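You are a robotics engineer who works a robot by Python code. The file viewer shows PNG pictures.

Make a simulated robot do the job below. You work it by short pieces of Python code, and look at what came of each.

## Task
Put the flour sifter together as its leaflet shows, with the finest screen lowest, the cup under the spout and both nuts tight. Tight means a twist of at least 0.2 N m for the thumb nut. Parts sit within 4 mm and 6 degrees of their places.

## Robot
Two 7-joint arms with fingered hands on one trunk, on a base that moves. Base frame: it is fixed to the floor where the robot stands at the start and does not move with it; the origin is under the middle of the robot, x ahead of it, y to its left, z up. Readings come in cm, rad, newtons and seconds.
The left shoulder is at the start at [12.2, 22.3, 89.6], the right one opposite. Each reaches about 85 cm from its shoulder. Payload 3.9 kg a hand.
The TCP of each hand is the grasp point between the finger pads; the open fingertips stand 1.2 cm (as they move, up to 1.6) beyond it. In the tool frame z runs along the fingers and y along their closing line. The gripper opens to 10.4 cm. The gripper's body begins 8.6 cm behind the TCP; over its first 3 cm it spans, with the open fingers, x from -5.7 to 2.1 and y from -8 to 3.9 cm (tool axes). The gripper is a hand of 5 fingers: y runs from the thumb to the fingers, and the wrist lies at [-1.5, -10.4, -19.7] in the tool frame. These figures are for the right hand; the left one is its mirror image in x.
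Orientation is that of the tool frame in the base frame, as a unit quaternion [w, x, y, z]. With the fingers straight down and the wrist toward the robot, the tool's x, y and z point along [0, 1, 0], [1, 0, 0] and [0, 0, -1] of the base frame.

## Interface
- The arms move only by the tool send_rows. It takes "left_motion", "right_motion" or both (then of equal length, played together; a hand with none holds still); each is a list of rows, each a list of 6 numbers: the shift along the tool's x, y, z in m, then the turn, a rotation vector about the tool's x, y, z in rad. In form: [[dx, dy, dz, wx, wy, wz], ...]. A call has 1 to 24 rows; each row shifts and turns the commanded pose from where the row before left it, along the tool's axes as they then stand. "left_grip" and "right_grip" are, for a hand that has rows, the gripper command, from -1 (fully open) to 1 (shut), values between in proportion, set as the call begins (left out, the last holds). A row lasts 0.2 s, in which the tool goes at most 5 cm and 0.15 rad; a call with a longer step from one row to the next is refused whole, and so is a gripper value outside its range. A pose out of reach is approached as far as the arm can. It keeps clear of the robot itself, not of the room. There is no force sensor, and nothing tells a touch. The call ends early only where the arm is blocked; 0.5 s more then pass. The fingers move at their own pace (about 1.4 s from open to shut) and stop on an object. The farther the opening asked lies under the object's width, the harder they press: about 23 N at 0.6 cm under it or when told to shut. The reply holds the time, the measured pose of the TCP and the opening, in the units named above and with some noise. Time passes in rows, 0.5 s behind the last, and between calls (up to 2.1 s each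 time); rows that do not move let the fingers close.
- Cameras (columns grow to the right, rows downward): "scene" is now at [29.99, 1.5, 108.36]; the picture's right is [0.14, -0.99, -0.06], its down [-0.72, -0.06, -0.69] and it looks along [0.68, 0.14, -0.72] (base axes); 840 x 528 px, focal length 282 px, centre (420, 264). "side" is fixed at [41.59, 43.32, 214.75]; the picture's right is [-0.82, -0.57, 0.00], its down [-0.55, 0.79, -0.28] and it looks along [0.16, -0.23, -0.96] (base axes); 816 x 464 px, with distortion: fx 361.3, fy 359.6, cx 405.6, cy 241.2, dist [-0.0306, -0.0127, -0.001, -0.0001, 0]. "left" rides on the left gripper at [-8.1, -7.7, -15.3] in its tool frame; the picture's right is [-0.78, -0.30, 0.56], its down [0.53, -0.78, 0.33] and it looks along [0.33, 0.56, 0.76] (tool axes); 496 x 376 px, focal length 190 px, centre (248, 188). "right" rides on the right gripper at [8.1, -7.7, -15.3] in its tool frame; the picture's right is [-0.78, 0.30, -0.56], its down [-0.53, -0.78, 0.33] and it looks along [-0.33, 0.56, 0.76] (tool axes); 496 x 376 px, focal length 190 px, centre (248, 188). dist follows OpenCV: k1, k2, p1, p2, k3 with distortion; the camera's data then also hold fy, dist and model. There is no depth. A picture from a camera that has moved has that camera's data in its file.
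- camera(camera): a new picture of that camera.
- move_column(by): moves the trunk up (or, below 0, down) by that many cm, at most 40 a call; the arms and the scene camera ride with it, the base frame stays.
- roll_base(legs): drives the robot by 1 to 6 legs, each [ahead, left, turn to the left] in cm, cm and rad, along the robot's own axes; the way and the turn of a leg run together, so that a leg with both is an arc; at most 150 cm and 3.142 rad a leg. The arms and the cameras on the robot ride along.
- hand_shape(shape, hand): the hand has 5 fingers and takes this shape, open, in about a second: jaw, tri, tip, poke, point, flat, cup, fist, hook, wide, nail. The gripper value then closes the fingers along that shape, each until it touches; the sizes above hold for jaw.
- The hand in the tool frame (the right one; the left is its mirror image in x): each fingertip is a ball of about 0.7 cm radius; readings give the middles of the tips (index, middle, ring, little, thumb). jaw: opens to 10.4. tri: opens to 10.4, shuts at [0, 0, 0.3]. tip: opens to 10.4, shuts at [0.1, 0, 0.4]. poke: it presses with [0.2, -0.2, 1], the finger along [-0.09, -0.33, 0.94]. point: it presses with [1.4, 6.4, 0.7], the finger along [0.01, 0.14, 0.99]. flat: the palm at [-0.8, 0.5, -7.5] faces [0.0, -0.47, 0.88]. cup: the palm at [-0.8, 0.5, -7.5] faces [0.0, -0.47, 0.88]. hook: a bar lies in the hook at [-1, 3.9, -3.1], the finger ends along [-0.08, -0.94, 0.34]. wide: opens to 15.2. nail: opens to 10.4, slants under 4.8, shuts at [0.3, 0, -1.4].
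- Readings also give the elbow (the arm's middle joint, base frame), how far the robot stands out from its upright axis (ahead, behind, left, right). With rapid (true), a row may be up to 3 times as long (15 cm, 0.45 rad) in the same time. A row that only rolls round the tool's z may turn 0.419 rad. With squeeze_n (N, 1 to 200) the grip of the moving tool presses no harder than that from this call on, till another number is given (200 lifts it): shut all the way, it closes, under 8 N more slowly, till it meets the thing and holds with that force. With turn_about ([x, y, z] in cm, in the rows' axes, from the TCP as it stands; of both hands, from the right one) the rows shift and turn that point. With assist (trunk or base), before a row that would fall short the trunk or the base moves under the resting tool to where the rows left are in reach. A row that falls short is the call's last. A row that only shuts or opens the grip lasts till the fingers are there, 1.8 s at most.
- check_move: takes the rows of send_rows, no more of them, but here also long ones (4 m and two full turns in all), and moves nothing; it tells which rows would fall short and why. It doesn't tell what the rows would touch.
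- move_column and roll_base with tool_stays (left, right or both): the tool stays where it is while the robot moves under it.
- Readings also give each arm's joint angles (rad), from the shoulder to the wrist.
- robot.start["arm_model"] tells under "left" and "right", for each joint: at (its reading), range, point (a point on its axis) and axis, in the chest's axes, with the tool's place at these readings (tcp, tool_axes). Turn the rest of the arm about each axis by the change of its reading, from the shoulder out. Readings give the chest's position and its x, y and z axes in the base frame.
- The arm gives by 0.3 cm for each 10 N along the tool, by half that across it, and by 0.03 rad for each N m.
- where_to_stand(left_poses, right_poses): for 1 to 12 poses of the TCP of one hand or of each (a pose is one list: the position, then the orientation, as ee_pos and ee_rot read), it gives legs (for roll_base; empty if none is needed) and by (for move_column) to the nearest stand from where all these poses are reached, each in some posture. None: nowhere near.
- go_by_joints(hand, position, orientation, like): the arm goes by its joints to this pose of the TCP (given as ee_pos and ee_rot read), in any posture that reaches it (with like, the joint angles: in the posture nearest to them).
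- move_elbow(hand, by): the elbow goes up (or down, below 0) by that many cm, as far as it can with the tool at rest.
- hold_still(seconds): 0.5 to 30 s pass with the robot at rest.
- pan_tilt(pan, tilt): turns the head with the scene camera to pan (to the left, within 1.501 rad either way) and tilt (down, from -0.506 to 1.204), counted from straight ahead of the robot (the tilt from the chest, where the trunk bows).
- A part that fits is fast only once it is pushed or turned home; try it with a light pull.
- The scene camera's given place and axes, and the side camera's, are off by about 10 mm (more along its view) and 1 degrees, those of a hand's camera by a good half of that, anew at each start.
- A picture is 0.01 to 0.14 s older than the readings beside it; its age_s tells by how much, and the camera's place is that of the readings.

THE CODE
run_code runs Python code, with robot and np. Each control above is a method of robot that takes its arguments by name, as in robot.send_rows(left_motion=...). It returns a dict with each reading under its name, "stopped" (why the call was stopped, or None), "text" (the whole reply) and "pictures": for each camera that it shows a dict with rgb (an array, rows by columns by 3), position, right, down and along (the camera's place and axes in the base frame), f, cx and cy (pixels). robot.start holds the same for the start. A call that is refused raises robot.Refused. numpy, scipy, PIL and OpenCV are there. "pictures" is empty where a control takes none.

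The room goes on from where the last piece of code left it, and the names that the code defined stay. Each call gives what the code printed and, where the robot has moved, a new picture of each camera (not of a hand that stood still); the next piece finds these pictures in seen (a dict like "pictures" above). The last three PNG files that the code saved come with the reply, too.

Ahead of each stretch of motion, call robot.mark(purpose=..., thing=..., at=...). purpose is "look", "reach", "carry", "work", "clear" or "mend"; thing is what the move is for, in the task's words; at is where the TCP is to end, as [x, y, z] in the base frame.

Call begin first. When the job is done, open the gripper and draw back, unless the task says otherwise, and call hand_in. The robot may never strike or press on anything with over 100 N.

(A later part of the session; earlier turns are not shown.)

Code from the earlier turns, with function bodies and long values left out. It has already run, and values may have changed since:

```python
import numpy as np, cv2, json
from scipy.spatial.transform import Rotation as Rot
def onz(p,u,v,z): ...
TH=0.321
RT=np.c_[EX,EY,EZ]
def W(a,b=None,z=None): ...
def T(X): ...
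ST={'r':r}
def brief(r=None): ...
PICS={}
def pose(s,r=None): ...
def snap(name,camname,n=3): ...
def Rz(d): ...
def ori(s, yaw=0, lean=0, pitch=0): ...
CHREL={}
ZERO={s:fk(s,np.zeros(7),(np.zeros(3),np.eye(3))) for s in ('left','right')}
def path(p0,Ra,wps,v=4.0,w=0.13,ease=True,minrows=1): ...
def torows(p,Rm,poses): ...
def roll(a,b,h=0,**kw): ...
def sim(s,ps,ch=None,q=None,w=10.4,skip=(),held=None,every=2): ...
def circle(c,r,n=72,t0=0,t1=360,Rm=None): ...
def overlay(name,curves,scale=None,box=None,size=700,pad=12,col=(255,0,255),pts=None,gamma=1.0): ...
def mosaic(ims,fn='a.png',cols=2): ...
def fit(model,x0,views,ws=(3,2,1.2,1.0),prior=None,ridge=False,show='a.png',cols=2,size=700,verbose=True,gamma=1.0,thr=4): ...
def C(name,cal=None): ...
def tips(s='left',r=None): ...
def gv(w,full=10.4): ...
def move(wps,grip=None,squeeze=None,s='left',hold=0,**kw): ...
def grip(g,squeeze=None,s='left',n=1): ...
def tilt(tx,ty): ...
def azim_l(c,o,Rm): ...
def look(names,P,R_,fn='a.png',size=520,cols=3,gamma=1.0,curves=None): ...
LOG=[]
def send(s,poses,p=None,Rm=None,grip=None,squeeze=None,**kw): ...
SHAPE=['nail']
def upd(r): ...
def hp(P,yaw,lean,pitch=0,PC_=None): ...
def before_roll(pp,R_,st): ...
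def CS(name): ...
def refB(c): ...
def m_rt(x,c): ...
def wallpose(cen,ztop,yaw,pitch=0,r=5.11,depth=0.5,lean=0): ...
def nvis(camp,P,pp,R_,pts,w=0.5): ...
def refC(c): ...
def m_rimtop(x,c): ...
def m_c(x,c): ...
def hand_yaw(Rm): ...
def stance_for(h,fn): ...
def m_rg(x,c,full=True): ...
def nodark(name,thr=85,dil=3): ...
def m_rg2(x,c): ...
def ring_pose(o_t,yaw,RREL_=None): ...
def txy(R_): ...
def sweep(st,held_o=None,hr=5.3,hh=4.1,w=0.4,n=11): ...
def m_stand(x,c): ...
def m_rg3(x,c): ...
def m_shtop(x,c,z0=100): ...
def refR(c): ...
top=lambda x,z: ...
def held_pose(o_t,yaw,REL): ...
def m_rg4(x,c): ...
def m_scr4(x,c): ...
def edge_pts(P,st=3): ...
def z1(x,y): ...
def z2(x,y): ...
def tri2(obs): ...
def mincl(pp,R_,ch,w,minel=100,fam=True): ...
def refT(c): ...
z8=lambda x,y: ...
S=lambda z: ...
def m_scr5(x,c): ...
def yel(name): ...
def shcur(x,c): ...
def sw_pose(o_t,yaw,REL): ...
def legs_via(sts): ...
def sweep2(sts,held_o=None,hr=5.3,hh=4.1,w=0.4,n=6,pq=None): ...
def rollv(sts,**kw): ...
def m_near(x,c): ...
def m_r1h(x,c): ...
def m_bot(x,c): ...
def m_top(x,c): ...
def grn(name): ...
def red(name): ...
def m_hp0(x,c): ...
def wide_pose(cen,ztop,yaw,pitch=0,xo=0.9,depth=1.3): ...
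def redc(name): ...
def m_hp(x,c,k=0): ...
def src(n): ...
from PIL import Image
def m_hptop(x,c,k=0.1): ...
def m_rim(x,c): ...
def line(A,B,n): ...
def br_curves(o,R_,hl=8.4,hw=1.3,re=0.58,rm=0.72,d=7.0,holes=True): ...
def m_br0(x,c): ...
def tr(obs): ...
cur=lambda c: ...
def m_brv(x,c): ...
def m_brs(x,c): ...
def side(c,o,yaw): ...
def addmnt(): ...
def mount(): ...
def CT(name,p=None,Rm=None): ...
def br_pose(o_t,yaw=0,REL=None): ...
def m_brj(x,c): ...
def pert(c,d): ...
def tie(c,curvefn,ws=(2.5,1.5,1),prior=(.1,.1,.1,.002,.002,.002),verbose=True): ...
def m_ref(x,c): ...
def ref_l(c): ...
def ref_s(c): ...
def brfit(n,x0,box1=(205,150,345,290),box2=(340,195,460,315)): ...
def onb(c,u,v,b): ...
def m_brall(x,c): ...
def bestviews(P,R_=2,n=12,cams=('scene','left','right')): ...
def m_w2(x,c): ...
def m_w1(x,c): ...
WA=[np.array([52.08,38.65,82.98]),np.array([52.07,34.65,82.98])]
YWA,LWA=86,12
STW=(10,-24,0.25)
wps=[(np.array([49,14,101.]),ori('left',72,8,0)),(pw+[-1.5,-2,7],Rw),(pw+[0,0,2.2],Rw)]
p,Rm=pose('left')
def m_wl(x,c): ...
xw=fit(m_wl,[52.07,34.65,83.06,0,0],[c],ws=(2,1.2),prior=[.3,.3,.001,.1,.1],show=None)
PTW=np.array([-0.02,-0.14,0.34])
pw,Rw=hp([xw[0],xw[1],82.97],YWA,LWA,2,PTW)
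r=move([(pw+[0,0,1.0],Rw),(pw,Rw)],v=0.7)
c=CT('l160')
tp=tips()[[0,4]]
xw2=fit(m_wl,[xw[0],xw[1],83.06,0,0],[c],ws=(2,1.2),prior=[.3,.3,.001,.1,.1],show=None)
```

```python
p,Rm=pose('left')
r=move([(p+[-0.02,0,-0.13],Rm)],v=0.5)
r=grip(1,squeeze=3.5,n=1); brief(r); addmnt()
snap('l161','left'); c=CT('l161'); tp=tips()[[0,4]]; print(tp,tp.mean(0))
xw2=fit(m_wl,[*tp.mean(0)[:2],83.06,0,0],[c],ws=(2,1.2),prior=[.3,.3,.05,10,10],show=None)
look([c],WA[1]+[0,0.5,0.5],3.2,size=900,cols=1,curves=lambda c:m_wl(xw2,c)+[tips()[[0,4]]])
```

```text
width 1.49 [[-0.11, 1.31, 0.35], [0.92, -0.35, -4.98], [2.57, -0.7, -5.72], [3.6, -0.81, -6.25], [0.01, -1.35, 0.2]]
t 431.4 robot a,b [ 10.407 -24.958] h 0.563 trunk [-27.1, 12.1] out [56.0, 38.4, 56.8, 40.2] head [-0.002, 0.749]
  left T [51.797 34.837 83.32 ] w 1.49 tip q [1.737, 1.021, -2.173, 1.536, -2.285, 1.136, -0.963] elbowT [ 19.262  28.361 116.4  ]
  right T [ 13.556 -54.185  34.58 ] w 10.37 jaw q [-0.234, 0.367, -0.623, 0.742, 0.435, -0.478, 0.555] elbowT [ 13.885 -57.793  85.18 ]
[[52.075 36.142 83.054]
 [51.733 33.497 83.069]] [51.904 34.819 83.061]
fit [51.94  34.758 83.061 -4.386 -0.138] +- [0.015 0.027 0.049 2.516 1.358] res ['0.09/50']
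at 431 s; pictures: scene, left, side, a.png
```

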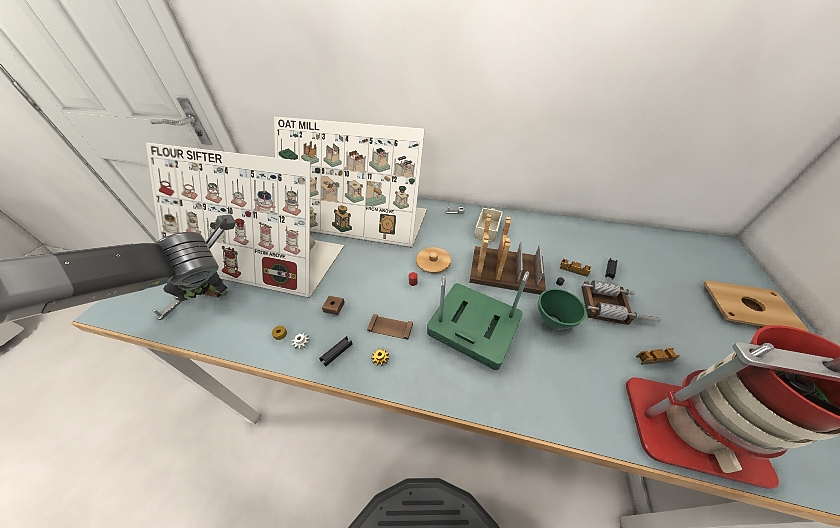

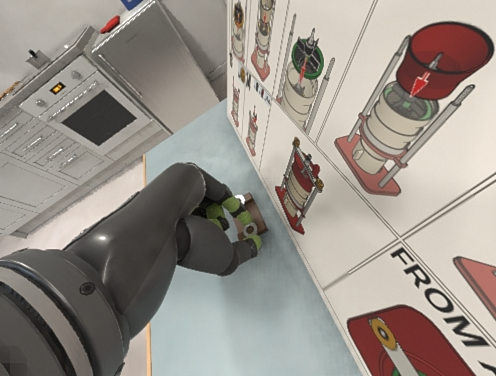

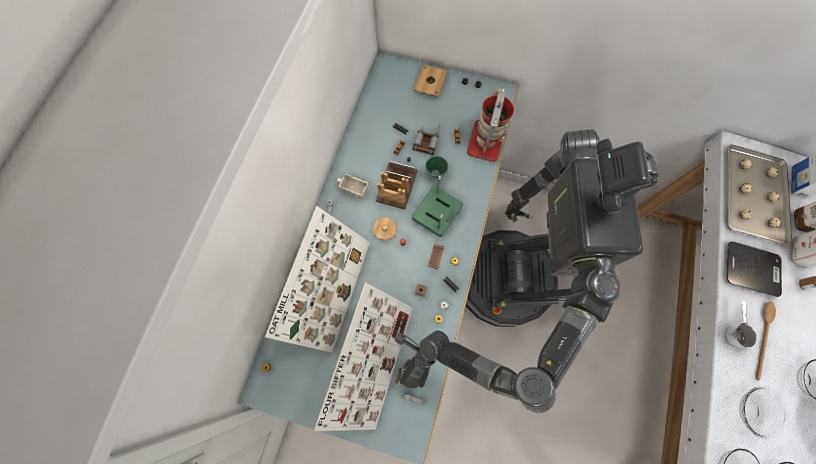

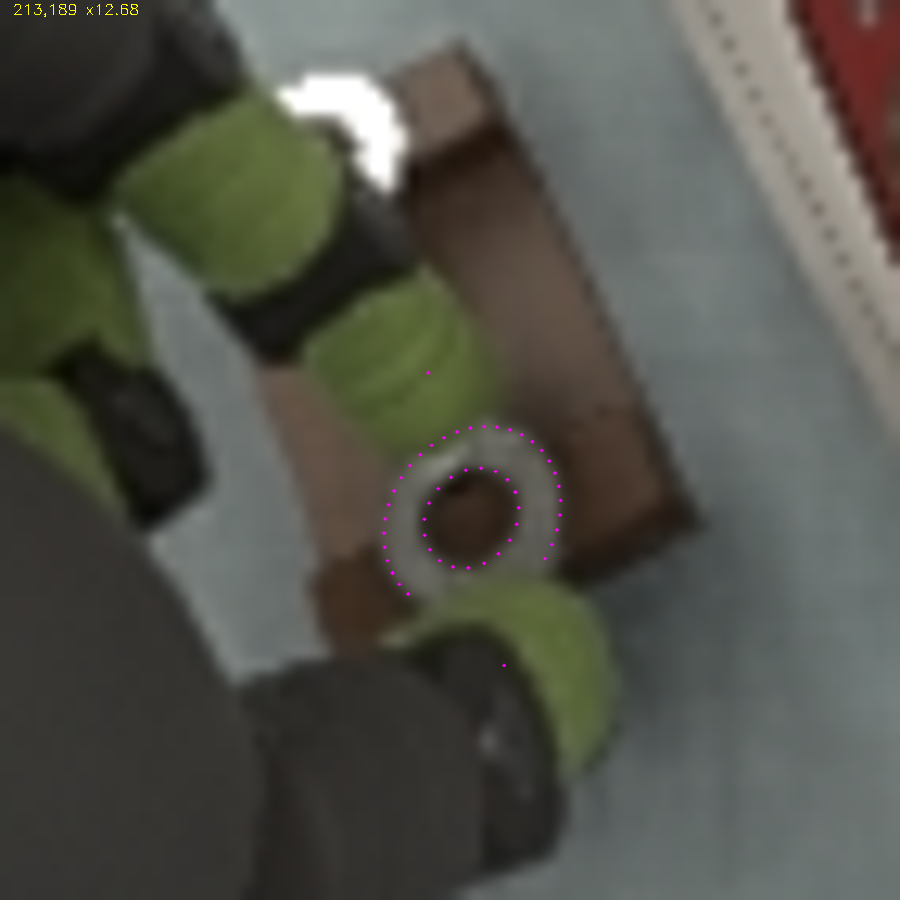

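```python
robot.mark(purpose='carry',thing='washer',at=W(44.57,-54.94,106).tolist())
p,Rm=pose('left')
r=move([(p+[0,0,1.4],Rm)],v=0.5); brief(r); addmnt(); print(r['left_fingertips'])
snap('l162','left'); c=CT('l162'); tp=tips()[[0,4]]; print(tp,tp.mean(0))
xw2=fit(m_wl,[*tp.mean(0),0,0],[c],ws=(2,1.2),prior=[.3,.3,.05,10,10],show=None)
look([c],tp.mean(0),3.2,size=900,cols=1,curves=lambda c:m_wl(xw2,c)+[tips()[[0,4]]])
```

```text
t 432.6 robot a,b [ 10.416 -24.962] h 0.563 trunk [-27.1, 12.1] out [55.9, 38.4, 57.1, 40.2] head [-0.002, 0.749]
  left T [51.69  34.735 84.68 ] w 1.07 tip q [1.766, 1.038, -2.164, 1.559, -2.272, 1.162, -0.986] elbowT [ 18.626  28.667 117.1  ]
  right T [ 13.556 -54.185  34.58 ] w 10.37 jaw q [-0.234, 0.367, -0.623, 0.742, 0.435, -0.478, 0.555] elbowT [ 13.885 -57.793  85.18 ]
[[-0.11, 1.31, 0.35], [0.95, -0.28, -5.35], [2.49, -0.62, -6.11], [3.64, -0.68, -6.64], [-0.02, -1.27, 0.35]]
[[51.965 36.039 84.406]
 [51.693 33.474 84.299]] [51.829 34.757 84.352]
fit [51.807 34.646 84.357 -4.501  1.251] +- [0.017 0.029 0.049 2.97  2.817] res ['0.38/48']
at 433 s; pictures: scene, left, side, a.png
```

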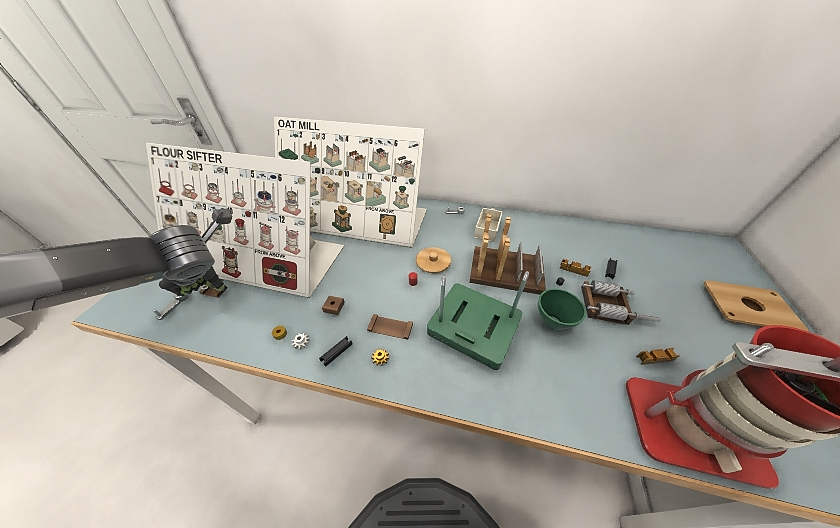

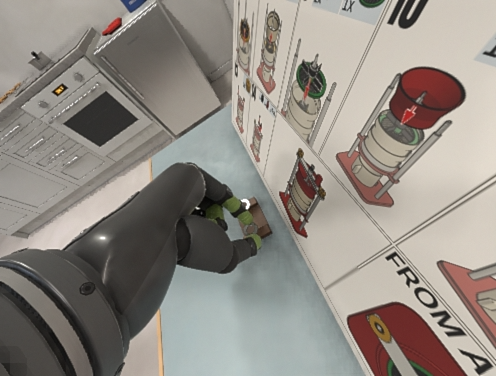

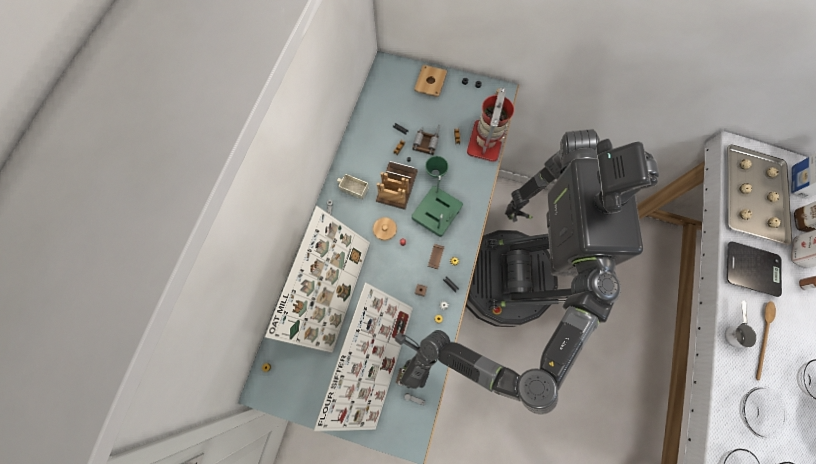

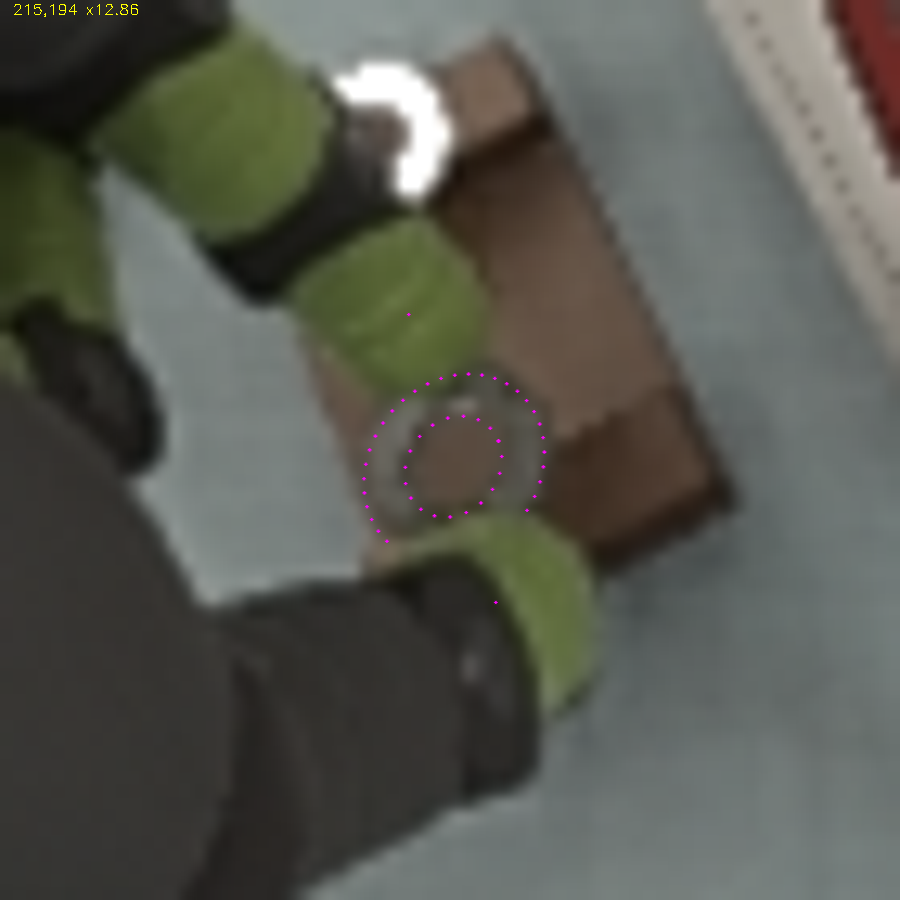

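```python
snap('l162','left',8)
ims=[]
for nm in ['l160','l161','l162']:
    im=Image.fromarray(PICS[nm]['rgb']).crop((230,208,272,254)).resize((630,690),Image.BICUBIC); a_=np.array(im).astype(float); a_=np.clip((a_-35)*2.4,0,255).astype(np.uint8); ims.append(a_)
mosaic(ims,'a.png',3)
c=CT('l162')
def m_wl2(x,c):
    o=x[:3]; R_=tilt(x[3],x[4]); az=azim_l(c,o,R_); return [circle(o,0.8,30,az+20,az+300,R_),circle(o,0.43,14,az-90,az+90,R_)]
for t0 in [(0,0),(15,0),(-15,0),(0,15),(0,-15)]:
    xw2=fit(m_wl2,[*tp.mean(0),*t0],[c],ws=(1.5,1.0),prior=[.3,.3,.3,30,30],show=None,thr=1.5)
```

```text
fit [51.84  34.615 84.405 -3.907 -0.729] +- [0.059 0.111 0.228 2.871 2.75 ] res ['0.38/44']
fit [51.911 34.637 84.558 24.86  12.54 ] +- [ 0.051  0.1    0.201 16.626 18.689] res ['0.41/39']
fit [ 51.892  34.615  84.596 -12.825   0.025] +- [0.052 0.099 0.205 2.207 2.262] res ['0.23/44']
fit [51.821 34.632 84.393 -5.78   4.579] +- [0.057 0.106 0.217 3.494 2.129] res ['0.31/44']
fit [51.87  34.669 84.401 -6.256 -2.831] +- [0.055 0.105 0.22  2.506 3.504] res ['0.40/44']
at 433 s; pictures: a.png
```

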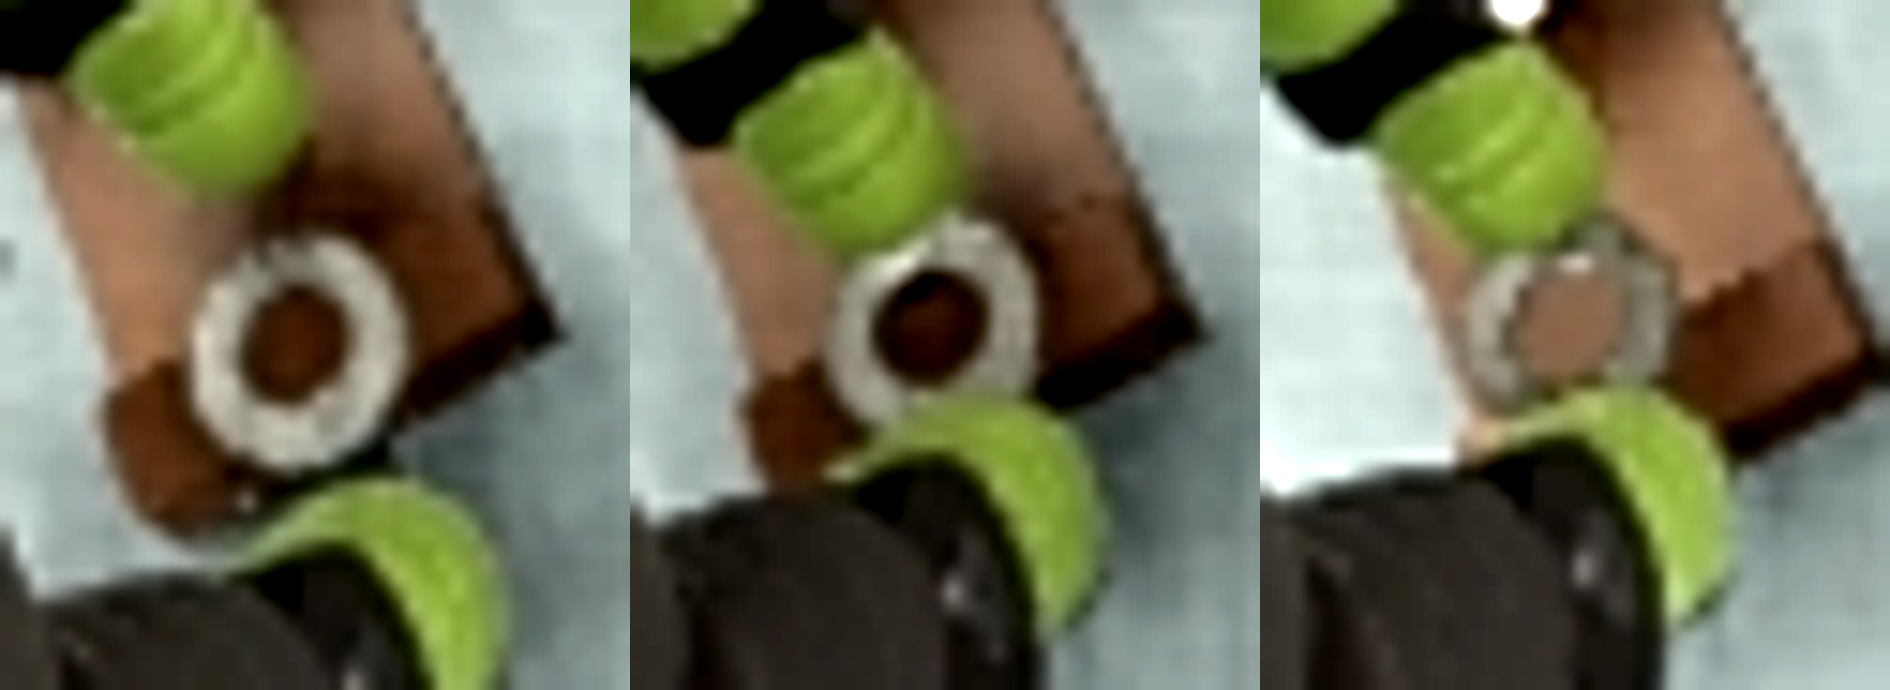

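```python
p,Rm=pose('left')
WREL=Rm.T@(np.array([51.83,34.65,84.42])-p); print(WREL)
STL=(9.6,-30,-0.66); RODL=np.array([44.57,-54.94,106.64]); RODR=np.array([44.535,-68.93,106.63])
ph,Rh=hp(RODL+[1.0,1.0,2.6],2,LWA,2,WREL)
pb,Rb=before_roll(ph,Rh,STL); print(pb,hand_yaw(Rb))
wps=[(p+[-1.0,-1.5,5],Rm),(np.array([49,14,101.]),ori('left',72,LWA,2)),(pb,Rb)]
ps=path(p,Rm,wps,v=3.5,w=0.1); qe=sim('left',ps,w=1.5,every=3)
sweep2([STL],w=1.5,pq=(pb,Rb,qe))
r=send('left',ps,p,Rm); brief(r); print(r['left_fingertips']); addmnt()
snap('l163','left'); snap('s163','scene'); c=CT('l163'); p,Rm=pose('left'); o=p+Rm@WREL
look([c,CS('s163')],o,2.5,size=900,cols=2,curves=lambda c:[circle(o,0.8,16),circle(o,0.43,8)])
```

```text
[-0.088 -0.084  0.282]
[ 51.429 -11.438 109.5  ] 53.68079312080029
0 [51. 34. 87.] [ 1.81  1.06 -2.16  1.6  -2.25  1.21 -1.01]  el [ 18.  29. 117.] 4.1 thumb-leafA
3 [50. 29. 94.] [ 1.98  1.12 -2.11  1.84 -2.2   1.4  -1.06]  el [ 15.  29. 120.] 8.8 index-leafA
6 [49. 19. 99.] [ 2.07  1.03 -2.04  2.07 -2.1   1.57 -0.97]  el [ 17.  28. 122.] 11.7 index-leafA
9 [ 49.  10. 103.] [ 2.12  0.84 -1.94  2.16 -1.95  1.68 -0.87]  el [ 22.  25. 126.] 13.6 index-leafA
12 [ 50.  -0. 106.] [ 2.16  0.6  -1.82  2.13 -1.8   1.72 -0.8 ]  el [ 27.  20. 129.] 17.9 thumb-grodL
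15 [ 51. -10. 109.] [ 2.18  0.34 -1.72  1.99 -1.71  1.73 -0.79]  el [ 31.  13. 132.] 11.8 thumb-grodL
16 [ 51. -11. 110.] [ 2.18  0.3  -1.71  1.96 -1.7   1.73 -0.79]  el [ 32.  12. 132.] 11.2 thumb-grodL
(11,-26,0.06) leg 70 tcp [ 53. -20. 110.] 9.7 index-grodL
(11,-27,-0.12) leg 69 tcp [ 54. -29. 110.] 10.7 index-grodR
(10,-28,-0.30) leg 69 tcp [ 53. -38. 110.] 11.5 index-grodR
(10,-29,-0.48) leg 68 tcp [ 50. -46. 110.] 8.2 thumb-bridge
(10,-30,-0.66) leg 67 tcp [ 46. -54. 110.] 1.4 thumb-rodL
t 436.5 robot a,b [ 10.416 -24.962] h 0.563 trunk [-27.1, 12.1] out [46.1, 38.4, 35.8, 40.4] head [-0.002, 0.749]
  left T [ 51.744 -11.662 109.22 ] w 0.0 tip q [2.164, 0.298, -1.702, 1.96, -1.707, 1.744, -0.796] elbowT [ 32.635  11.627 131.58 ]
  right T [ 13.721 -54.166  34.45 ] w 10.37 jaw q [-0.234, 0.367, -0.623, 0.744, 0.433, -0.478, 0.555] elbowT [ 13.885 -57.793  85.18 ]
[[-0.17, 0.48, 0.39], [0.97, -0.32, -5.4], [2.51, -0.58, -6.17], [3.64, -0.68, -6.64], [-0.03, -0.57, 0.23]]
at 436 s; pictures: scene, left, side, a.png
```

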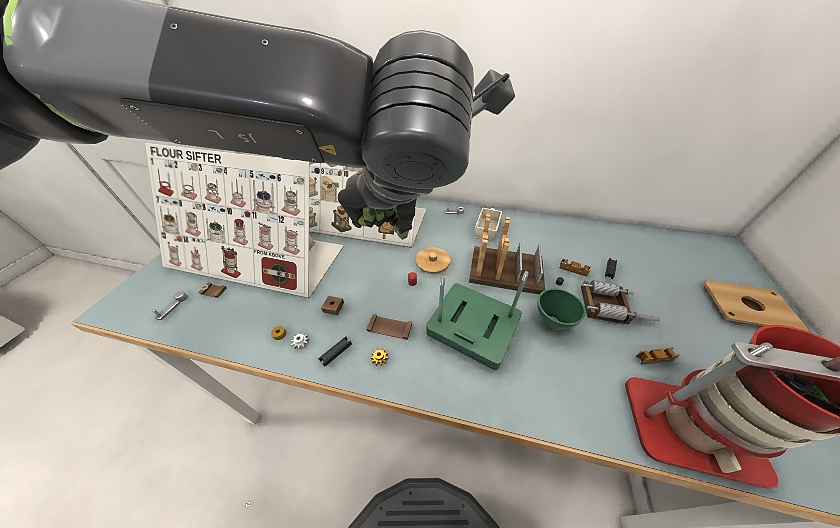

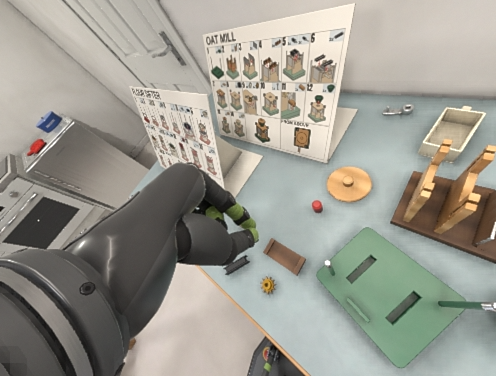

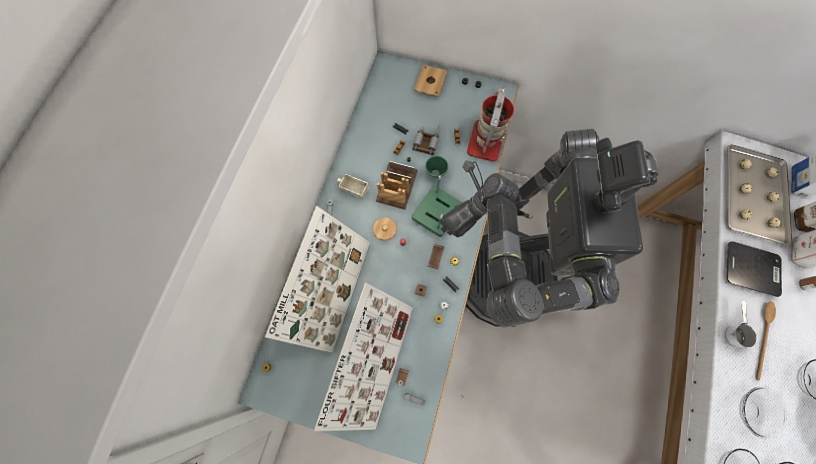

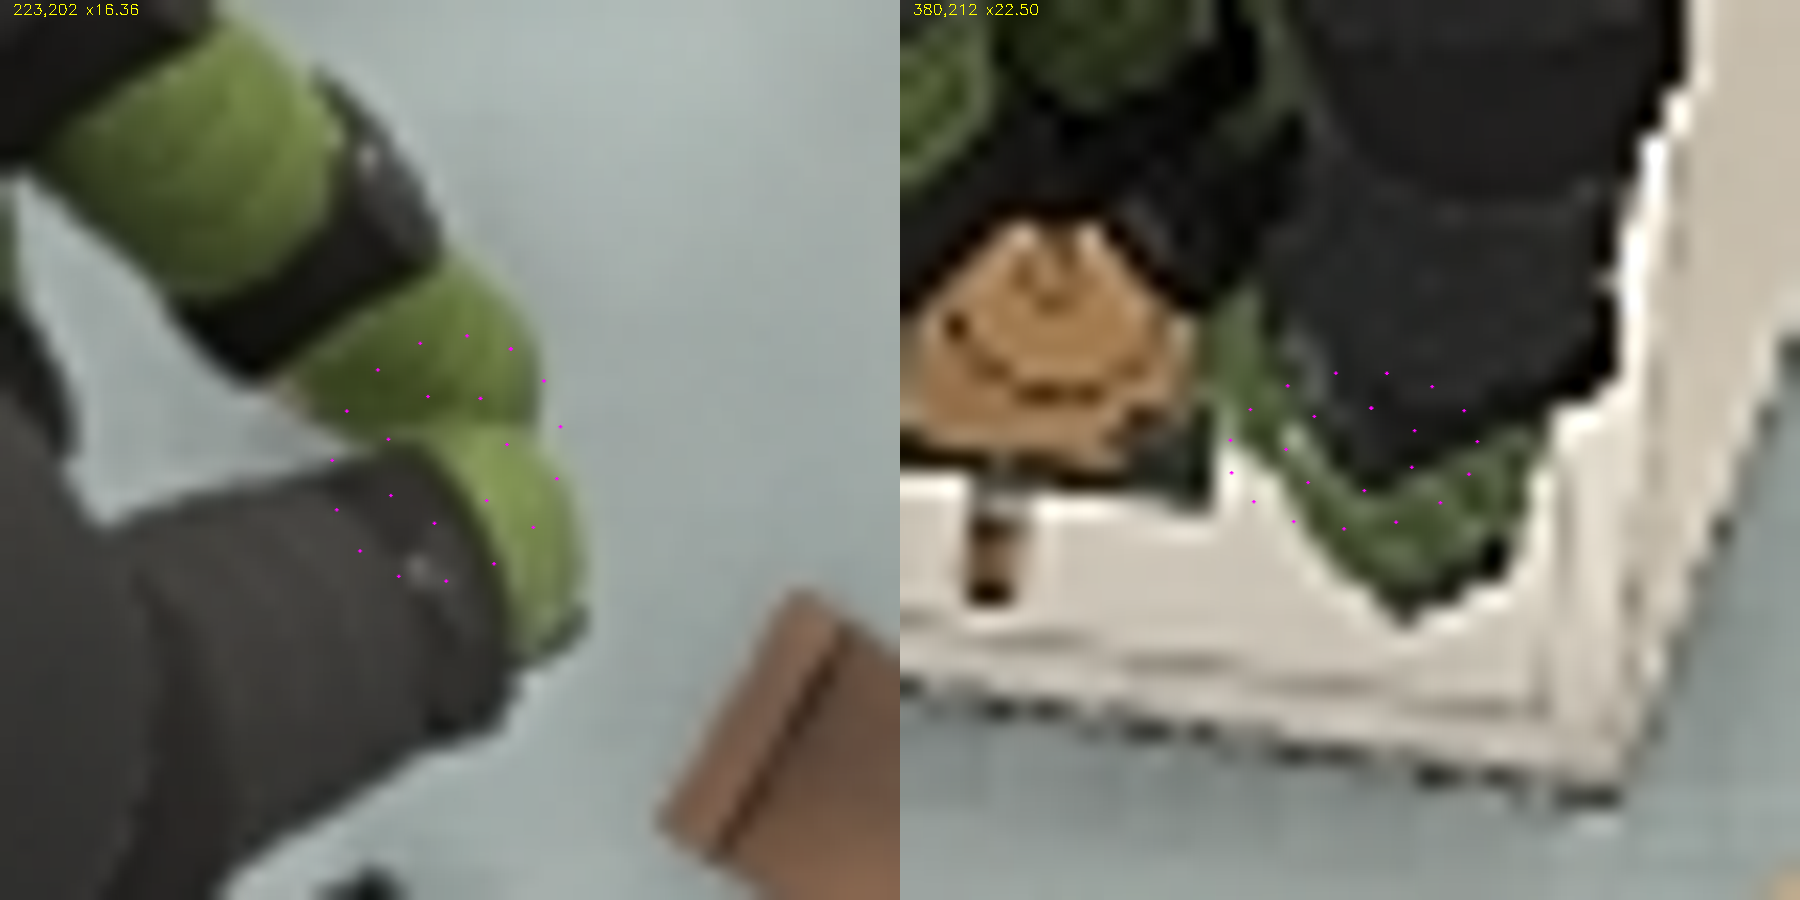

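```python
snap('s163','scene',8); snap('d163','side',8)
cs=CS('s163'); cd=C('d163')
print(onz(cs,248.5,503.5,0.1), onz(cd,462.5,396.5,0.1))
ims=[overlay(cs,[np.array([[0,0,0.]])+[20,20,0]],box=(228,483,268,523),size=600),overlay(cd,[np.array([[20,20,0.]])],box=(442,376,482,416),size=600),overlay(cs,[np.array([WA[0],WA[1]])],box=(190,270,235,315),size=600)]
mosaic(ims,'a.png',3)
Image.fromarray(PICS['s163']['rgb']).resize((1680,1056),Image.LANCZOS).save('b.png')
```

```text
[16.675 42.627  0.1  ] [16.334 42.885  0.1  ]
at 436 s; pictures: a.png, b.png
```

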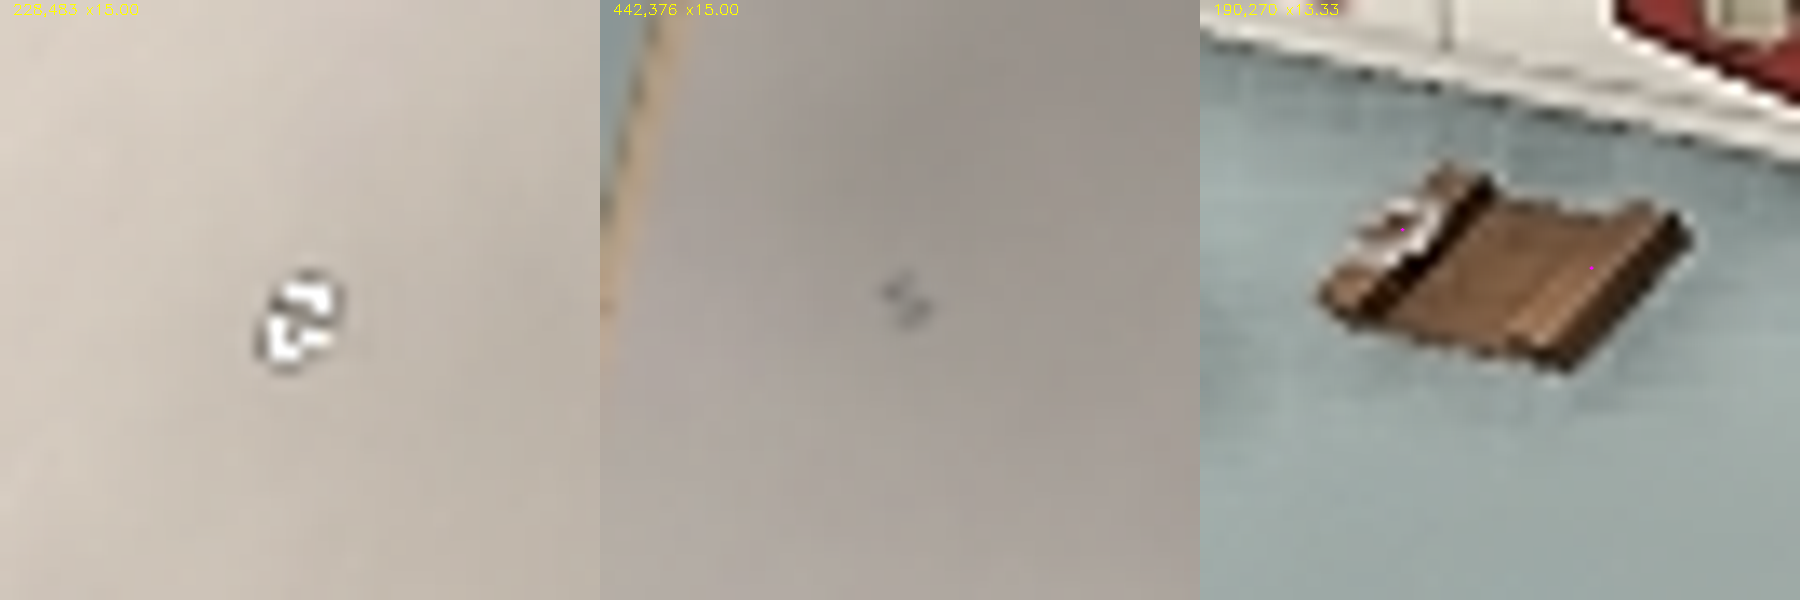

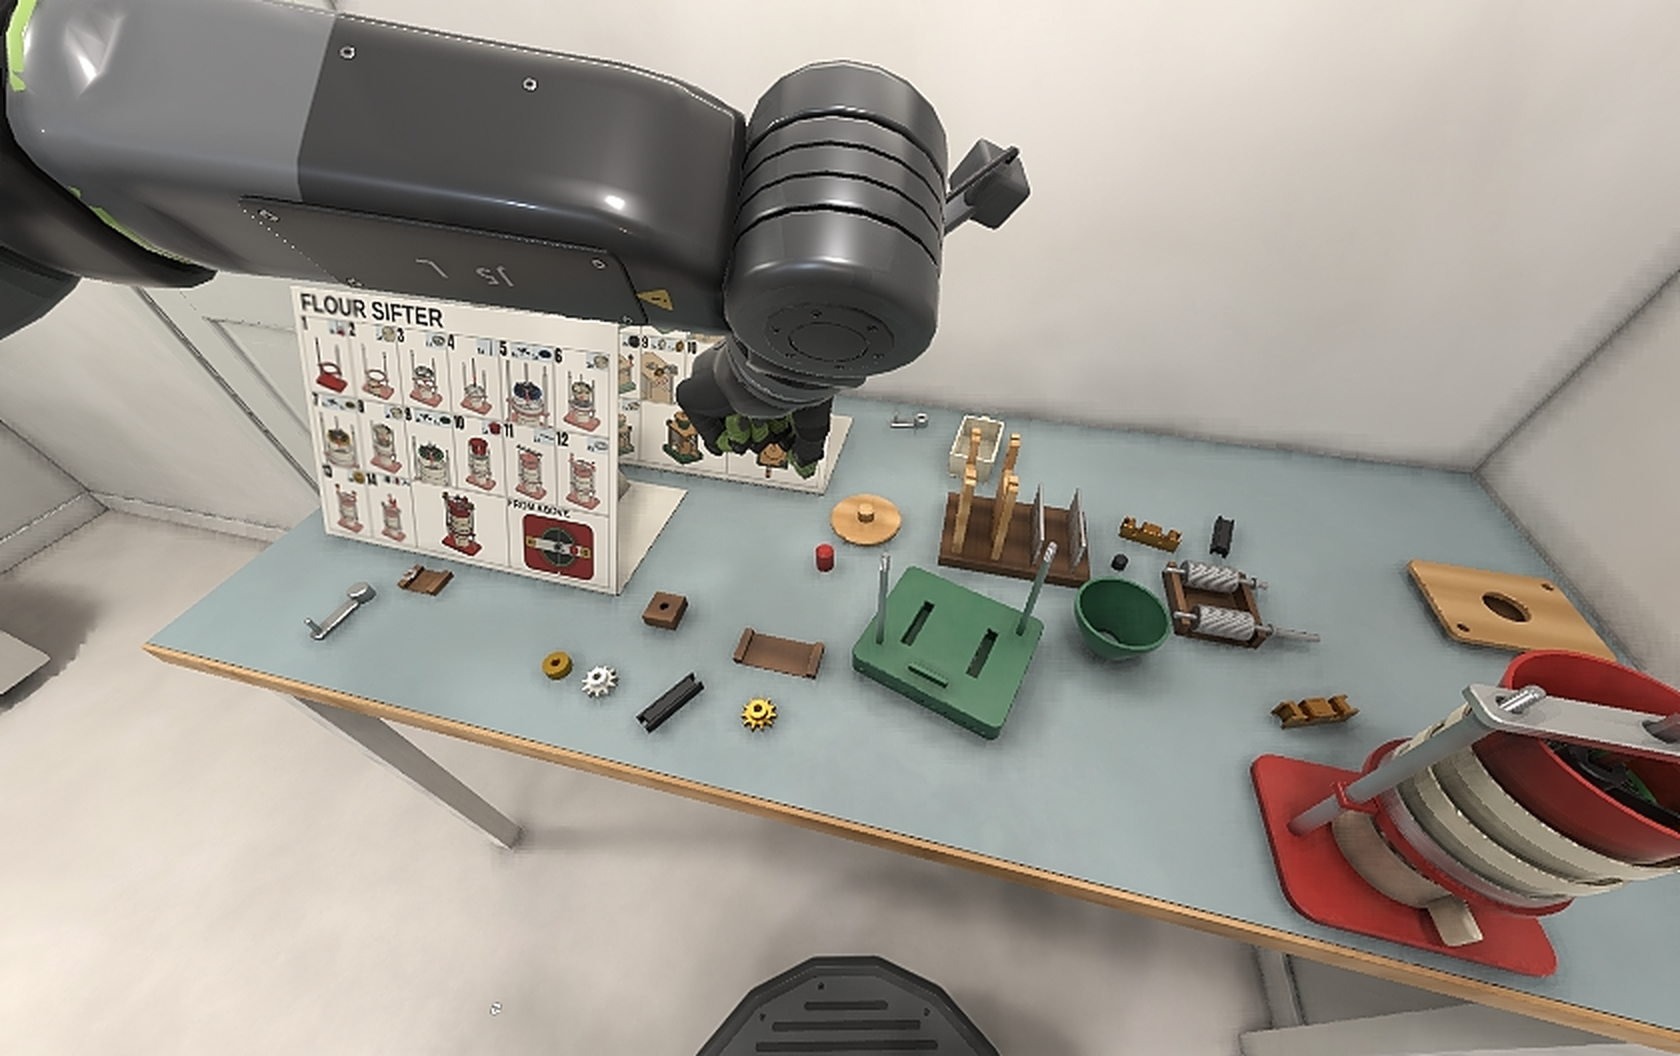

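```python
print(robot.start['text'][:1800])
import json
print(json.dumps(robot.start['arm_model']['left'])[:2500])
print(ST['r']['text'])
```

```text
time: 0.0
left_ee_pos: [58.5, 14.74, 114.58]
left_ee_rot: [-0.001, 0.707, 0.707, 0.0]
left_width: 10.37
left_shape: jaw
left_fingertips: [[-0.68, 5.76, 0.23], [1.08, 5.92, 0.44], [2.79, 5.99, 0.07], [4.3, 5.64, -1.87], [-0.07, -5.88, 0.17]]
left_joint angles: [2.655, 0.305, -1.056, 0.972, 1.279, -2.012, 0.609]
left_elbow: [36.5, 30.45, 110.18]
right_ee_pos: [37.7, -33.39, 108.7]
right_ee_rot: [-0.002, 0.707, 0.707, 0.001]
right_width: 10.36
right_shape: jaw
right_fingertips: [[0.66, 5.83, 0.27], [-1.12, 5.83, 0.42], [-2.87, 5.83, -0.01], [-4.26, 5.78, -1.91], [-0.01, -5.88, 0.1]]
right_joint angles: [0.738, 2.217, 0.597, 1.751, 2.206, -1.632, 0.497]
right_elbow: [6.86, -47.65, 109.6]
trunk travel left (down, up): [-5.0, 34.1]
robot x, y, heading: [0.5, 0.2, 0.001]
stands out: [66.2, 45.7, 38.3, 55.8]
chest position: [8.69, -0.14, 91.12]
chest axes: [[0.9163, 0.0004, -0.4005], [0.0, 1.0, 0.001], [0.4005, -0.0009, 0.9163]]
head pan, tilt: [0.15, 0.393]
{"at": [2.65517, 0.30456, -1.05575, 0.97162, 1.27898, -2.01271, 0.60825], "range": [[-1.15192, 2.96706], [-0.40143, 2.56563], [-2.56563, 2.56563], [0.03491, 2.51327], [-2.86234, 2.86234], [-2.00713, 2.00713], [-3.00197, 3.00197]], "point": [[3.77, 15.45, -0.02], [3.77, 22.4, -0.02], [8.13, 25.35, 8.27], [17.69, 30.58, 28.55], [18.68, 27.02, 37.71], [18.49, 16.42, 55.33], [23.28, 16.42, 52.64]], "axis": [[-0.0004, -1.0, 0.0009], [-0.8851, 0.0008, 0.4654], [-0.4441, -0.3005, -0.8441], [0.8388, -0.4705, -0.2738], [0.0096, 0.5156, -0.8568], [-0.28, -0.8211, -0.4973], [-0.8718, 0.0006, 0.4898]], "slides": [false, false, false, false, false, false, false], "tcp": [35.97, 14.91, 41.46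], "tool_axes": [[0.0001, 1.0, -0.0011], [0.9159, 0.0003, 0.4015], [0.4015, -0.001, -0.9159]]}
time: 436.5
left_ee_pos: [52.78, 5.26, 109.22]
left_ee_rot: [0.103, 0.157, 0.982, 0.002]
left_width: 0.0
left_shape: tip
left_fingertips: [[-0.17, 0.48, 0.39], [0.97, -0.32, -5.4], [2.51, -0.58, -6.17], [3.64, -0.68, -6.64], [-0.03, -0.57, 0.23]]
left_joint angles: [2.164, 0.298, -1.702, 1.96, -1.707, 1.744, -0.796]
left_elbow: [27.3, 21.33, 131.58]
right_ee_pos: [30.11, -47.07, 34.45]
right_ee_rot: [-0.203, 0.557, 0.734, -0.331]
right_width: 10.37
right_shape: jaw
right_fingertips: [[0.66, 5.83, 0.27], [-1.12, 5.83, 0.42], [-2.87, 5.83, -0.01], [-4.26, 5.78, -1.91], [-0.01, -5.88, 0.1]]
right_joint angles: [-0.234, 0.367, -0.623, 0.744, 0.433, -0.478, 0.555]
right_elbow: [31.41, -50.46, 85.18]
left joints allow a turn about the tool's z of: [1.745, -4.538]
trunk travel left (down, up): [-27.1, 12.1]
robot x, y, heading: [17.76, -20.4, 0.563]
stands out: [46.1, 38.4, 35.8, 40.4]
chest position: [16.44, -21.06, 115.56]
chest axes: [[0.8455, 0.5313, -0.0534], [-0.532, 0.8467, 0.0009], [0.0456, 0.0276, 0.9986]]
head pan, tilt: [-0.002, 0.749]
at 436 s; pictures: none, as the robot has not moved
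```

```python
FW=np.array([16.6,42.7,0.0])
def R2q(Rm):
    q=Rot.from_matrix(RT@Rm).as_quat(); return [float(q[3]),float(q[0]),float(q[1]),float(q[2])]
def wts(pp,R_,s='left'):
    r=robot.where_to_stand(**{s+'_poses':[[*map(float,W(*pp)),*R2q(R_)]]}); return r
for z in (20,12,8,5,2,-0.7):
    for pitch in (0,-15,-28):
        r=wts(np.array([16.6,42.7,z]),ori('left',60,0,pitch)); print(z,pitch,r['text'][:200].replace('\n',' | '))
```

```text
20 0 legs: [[0.0, 30.0, 0.0]] | by: -20.0
20 -15 legs: [[7.5, 37.5, 0.0]] | by: -20.0
20 -28 legs: [[7.5, 37.5, 0.0]] | by: -20.0
12 0 legs: None | by: None
12 -15 legs: [[7.5, 30.0, 0.0]] | by: -20.0
12 -28 legs: [[7.5, 37.5, 0.0]] | by: -20.0
8 0 legs: None | by: None
8 -15 legs: None | by: None
8 -28 legs: None | by: None
5 0 legs: None | by: None
5 -15 legs: None | by: None
5 -28 legs: None | by: None
2 0 legs: None | by: None
2 -15 legs: None | by: None
2 -28 legs: None | by: None
-0.7 0 legs: None | by: None
-0.7 -15 legs: None | by: None
-0.7 -28 legs: None | by: None
at 436 s; pictures: scene, side
```

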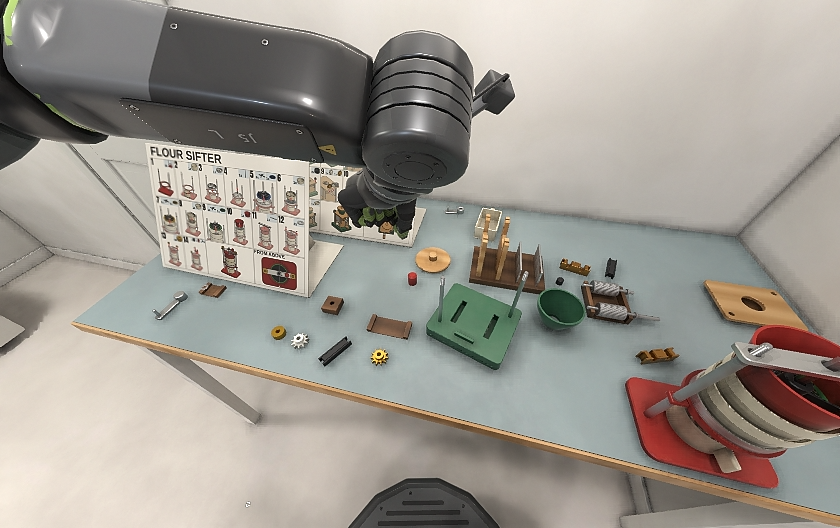

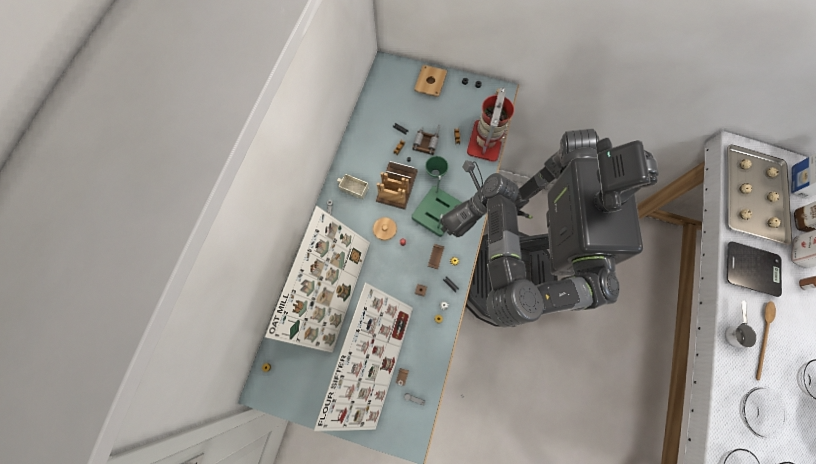

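```python
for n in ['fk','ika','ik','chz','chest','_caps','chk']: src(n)
seenz={}
for L_ in LOG:
    ch=L_[2]; z=round(ch[0][2]); 
    if z not in seenz: seenz[z]=(ch[0][2],np.degrees(np.arcsin(-ch[1][2,0])))
print(sorted(seenz.values()))
print(CHREL)
```

```text
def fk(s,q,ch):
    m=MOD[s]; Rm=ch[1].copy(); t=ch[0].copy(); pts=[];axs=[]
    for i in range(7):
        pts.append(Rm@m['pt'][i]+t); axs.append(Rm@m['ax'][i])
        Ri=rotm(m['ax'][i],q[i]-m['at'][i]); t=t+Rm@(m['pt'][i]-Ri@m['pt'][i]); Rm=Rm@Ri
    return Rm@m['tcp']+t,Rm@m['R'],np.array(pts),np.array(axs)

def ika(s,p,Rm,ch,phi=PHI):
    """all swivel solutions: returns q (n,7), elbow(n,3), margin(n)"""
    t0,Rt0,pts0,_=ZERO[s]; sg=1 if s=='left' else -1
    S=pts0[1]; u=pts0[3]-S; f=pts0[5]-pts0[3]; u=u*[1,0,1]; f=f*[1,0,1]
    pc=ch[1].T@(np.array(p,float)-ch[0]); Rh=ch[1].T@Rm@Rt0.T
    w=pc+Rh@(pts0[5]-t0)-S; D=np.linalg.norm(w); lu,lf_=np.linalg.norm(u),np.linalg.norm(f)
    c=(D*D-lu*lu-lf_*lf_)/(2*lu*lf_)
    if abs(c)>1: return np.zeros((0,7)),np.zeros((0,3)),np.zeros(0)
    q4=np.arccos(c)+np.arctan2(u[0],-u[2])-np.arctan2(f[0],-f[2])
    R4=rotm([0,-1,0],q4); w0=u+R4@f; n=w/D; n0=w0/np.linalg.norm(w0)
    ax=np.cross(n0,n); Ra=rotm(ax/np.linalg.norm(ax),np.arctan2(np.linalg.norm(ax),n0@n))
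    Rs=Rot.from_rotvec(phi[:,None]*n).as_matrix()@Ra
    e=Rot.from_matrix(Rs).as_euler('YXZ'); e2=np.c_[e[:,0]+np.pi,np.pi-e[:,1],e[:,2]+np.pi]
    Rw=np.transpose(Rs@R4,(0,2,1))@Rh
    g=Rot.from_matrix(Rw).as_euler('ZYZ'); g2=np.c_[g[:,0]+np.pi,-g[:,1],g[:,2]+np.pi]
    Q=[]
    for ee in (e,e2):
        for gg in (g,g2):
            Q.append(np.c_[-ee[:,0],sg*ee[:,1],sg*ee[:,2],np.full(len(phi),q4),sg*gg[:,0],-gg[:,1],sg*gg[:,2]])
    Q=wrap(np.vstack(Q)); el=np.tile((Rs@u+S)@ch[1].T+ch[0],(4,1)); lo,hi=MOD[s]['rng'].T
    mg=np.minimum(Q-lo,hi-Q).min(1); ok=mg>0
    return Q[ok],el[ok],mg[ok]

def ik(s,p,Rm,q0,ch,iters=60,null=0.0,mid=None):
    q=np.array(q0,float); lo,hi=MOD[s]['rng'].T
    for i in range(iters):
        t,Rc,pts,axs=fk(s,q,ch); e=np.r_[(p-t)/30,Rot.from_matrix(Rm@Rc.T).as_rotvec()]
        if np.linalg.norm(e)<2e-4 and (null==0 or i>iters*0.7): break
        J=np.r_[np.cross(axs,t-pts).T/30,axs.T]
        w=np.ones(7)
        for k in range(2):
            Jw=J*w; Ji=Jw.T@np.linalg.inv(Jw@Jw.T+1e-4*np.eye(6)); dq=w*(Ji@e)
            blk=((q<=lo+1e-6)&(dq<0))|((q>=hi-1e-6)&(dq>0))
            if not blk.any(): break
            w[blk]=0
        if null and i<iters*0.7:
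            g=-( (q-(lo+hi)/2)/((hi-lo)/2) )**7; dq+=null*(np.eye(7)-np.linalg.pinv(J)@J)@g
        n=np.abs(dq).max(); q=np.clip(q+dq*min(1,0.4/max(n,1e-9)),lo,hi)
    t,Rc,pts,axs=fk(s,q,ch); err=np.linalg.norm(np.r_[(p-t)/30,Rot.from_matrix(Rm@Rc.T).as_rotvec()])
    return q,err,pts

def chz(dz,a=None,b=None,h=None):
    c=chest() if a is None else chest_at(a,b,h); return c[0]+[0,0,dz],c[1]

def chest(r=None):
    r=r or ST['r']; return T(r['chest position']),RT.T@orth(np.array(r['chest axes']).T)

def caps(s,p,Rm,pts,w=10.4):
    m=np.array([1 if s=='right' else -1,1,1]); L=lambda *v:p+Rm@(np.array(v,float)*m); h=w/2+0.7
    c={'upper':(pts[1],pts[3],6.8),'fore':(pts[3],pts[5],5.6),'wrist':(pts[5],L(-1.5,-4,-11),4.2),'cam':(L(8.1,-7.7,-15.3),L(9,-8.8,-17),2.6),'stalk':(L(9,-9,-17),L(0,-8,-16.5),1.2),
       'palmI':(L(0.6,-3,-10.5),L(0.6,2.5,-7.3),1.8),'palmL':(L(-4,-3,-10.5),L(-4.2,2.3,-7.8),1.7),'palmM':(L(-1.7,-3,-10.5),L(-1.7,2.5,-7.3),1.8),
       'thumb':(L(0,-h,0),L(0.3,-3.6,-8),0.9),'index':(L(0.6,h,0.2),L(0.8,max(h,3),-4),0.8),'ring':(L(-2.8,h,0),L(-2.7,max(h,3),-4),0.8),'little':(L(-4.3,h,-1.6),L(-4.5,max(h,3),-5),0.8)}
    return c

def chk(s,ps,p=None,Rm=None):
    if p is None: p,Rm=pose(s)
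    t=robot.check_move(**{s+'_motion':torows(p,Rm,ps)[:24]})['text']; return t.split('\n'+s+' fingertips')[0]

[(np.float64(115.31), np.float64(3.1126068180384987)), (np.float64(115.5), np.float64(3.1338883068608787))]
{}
at 436 s; pictures: none, as the robot has not moved
```

```python
print(ZERO['left'][0],ZERO['left'][2].round(2),ZERO['left'][1].round(3))
def rob():
    x,y,th=ST['r']['robot x, y, heading']; return T([x,y,0]),Rz(np.degrees(th-TH))
def cm(s,pp,R_):
    p,Rm=pose(s); row=torows(p,Rm,[(pp,R_)]); t=robot.check_move(**{s+'_motion':row})['text']; return t
o,Z=rob()
for z in (20,12,8,4,1):
    pp=o+Z@np.array([12,-40,z]); R_=Z@ori('right',-90,0,-16)
    print(z,cm('right',pp,R_)[:700].replace('\n',' | '))
```

```text
[  0.442  20.838 -85.064] [[  3.77  15.45  -0.02]
 [  3.78  22.4   -0.03]
 [  3.8   22.39  -9.85]
 [  5.86  22.36 -32.78]
 [  3.89  22.36 -42.46]
 [  3.93  22.35 -63.02]
 [  3.94  22.35 -68.52]] [[ 0.     0.8   -0.6  ]
 [ 1.    -0.001 -0.   ]
 [-0.001 -0.6   -0.8  ]]
20 right hand would fall short: row 1 (row 1: the arm is stretched; short by 18.6 cm and 1.065 rad; the last pose is in reach with the trunk moved by -15.0 cm; with assist the robot looks for a place from which the rows are in reach) | right fingertips at the last pose, as now bent (base frame): [[52.7, -52.1, 18.2], [51.3, -53.1, 18.1], [49.9, -54.1, 18.5], [48.8, -55.2, 20.4], [46.2, -43.0, 21.6]]
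12 right hand would fall short: row 1 (row 1: the arm is stretched; short by 25.2 cm and 1.169 rad; the last pose is in reach with the trunk moved by -25.0 cm; with assist the robot looks for a place from which the rows are in reach) | right fingertips at the last pose, as now bent (base frame): [[52.7, -52.2, 10.2], [51.3, -53.1, 10.1], [49.9, -54.1, 10.5], [48.8, -55.2, 12.4], [46.2, -43.0, 13.6]]
8 right hand would fall short: row 1 (row 1: the arm is stretched; short by 28.7 cm and 1.204 rad; the last pose is in reach with the trunk moved by -25.0 cm; with assist the robot looks for a place from which the rows are in reach) | right fingertips at the last pose, as now bent (base frame): [[52.7, -52.2, 6.2], [51.3, -53.1, 6.1], [49.9, -54.1, 6.5], [48.8, -55.2, 8.4], [46.2, -43.0, 9.6]]
4 right hand would fall short: row 1 (row 1: the arm is stretched; short by 32.2 cm and 1.222 rad; the last pose is in reach with the trunk moved by -25.0 cm; with assist the robot looks for a place from which the rows are in reach) | right fingertips at the last pose, as now bent (base frame): [[52.7, -52.2, 2.3], [51.3, -53.1, 2.1], [49.9, -54.1, 2.5], [48.8, -55.2, 4.4], [46.2, -43.0, 5.6]]
1 right hand would fall short: row 1 (row 1: the arm is stretched; short by 34.9 cm and 1.239 rad; no clear posture reaches the last pose from here; with assist the robot looks for a place from which the rows are in reach) | right fingertips at the last pose, as now bent (base frame): [[52.7, -52.2, -0.8], [51.3, -53.1, -0.9], [49.9, -54.1, -0.5], [48.8, -55.2, 1.4], [46.2, -43.0, 2.6]]
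at 436 s; pictures: scene, side
```

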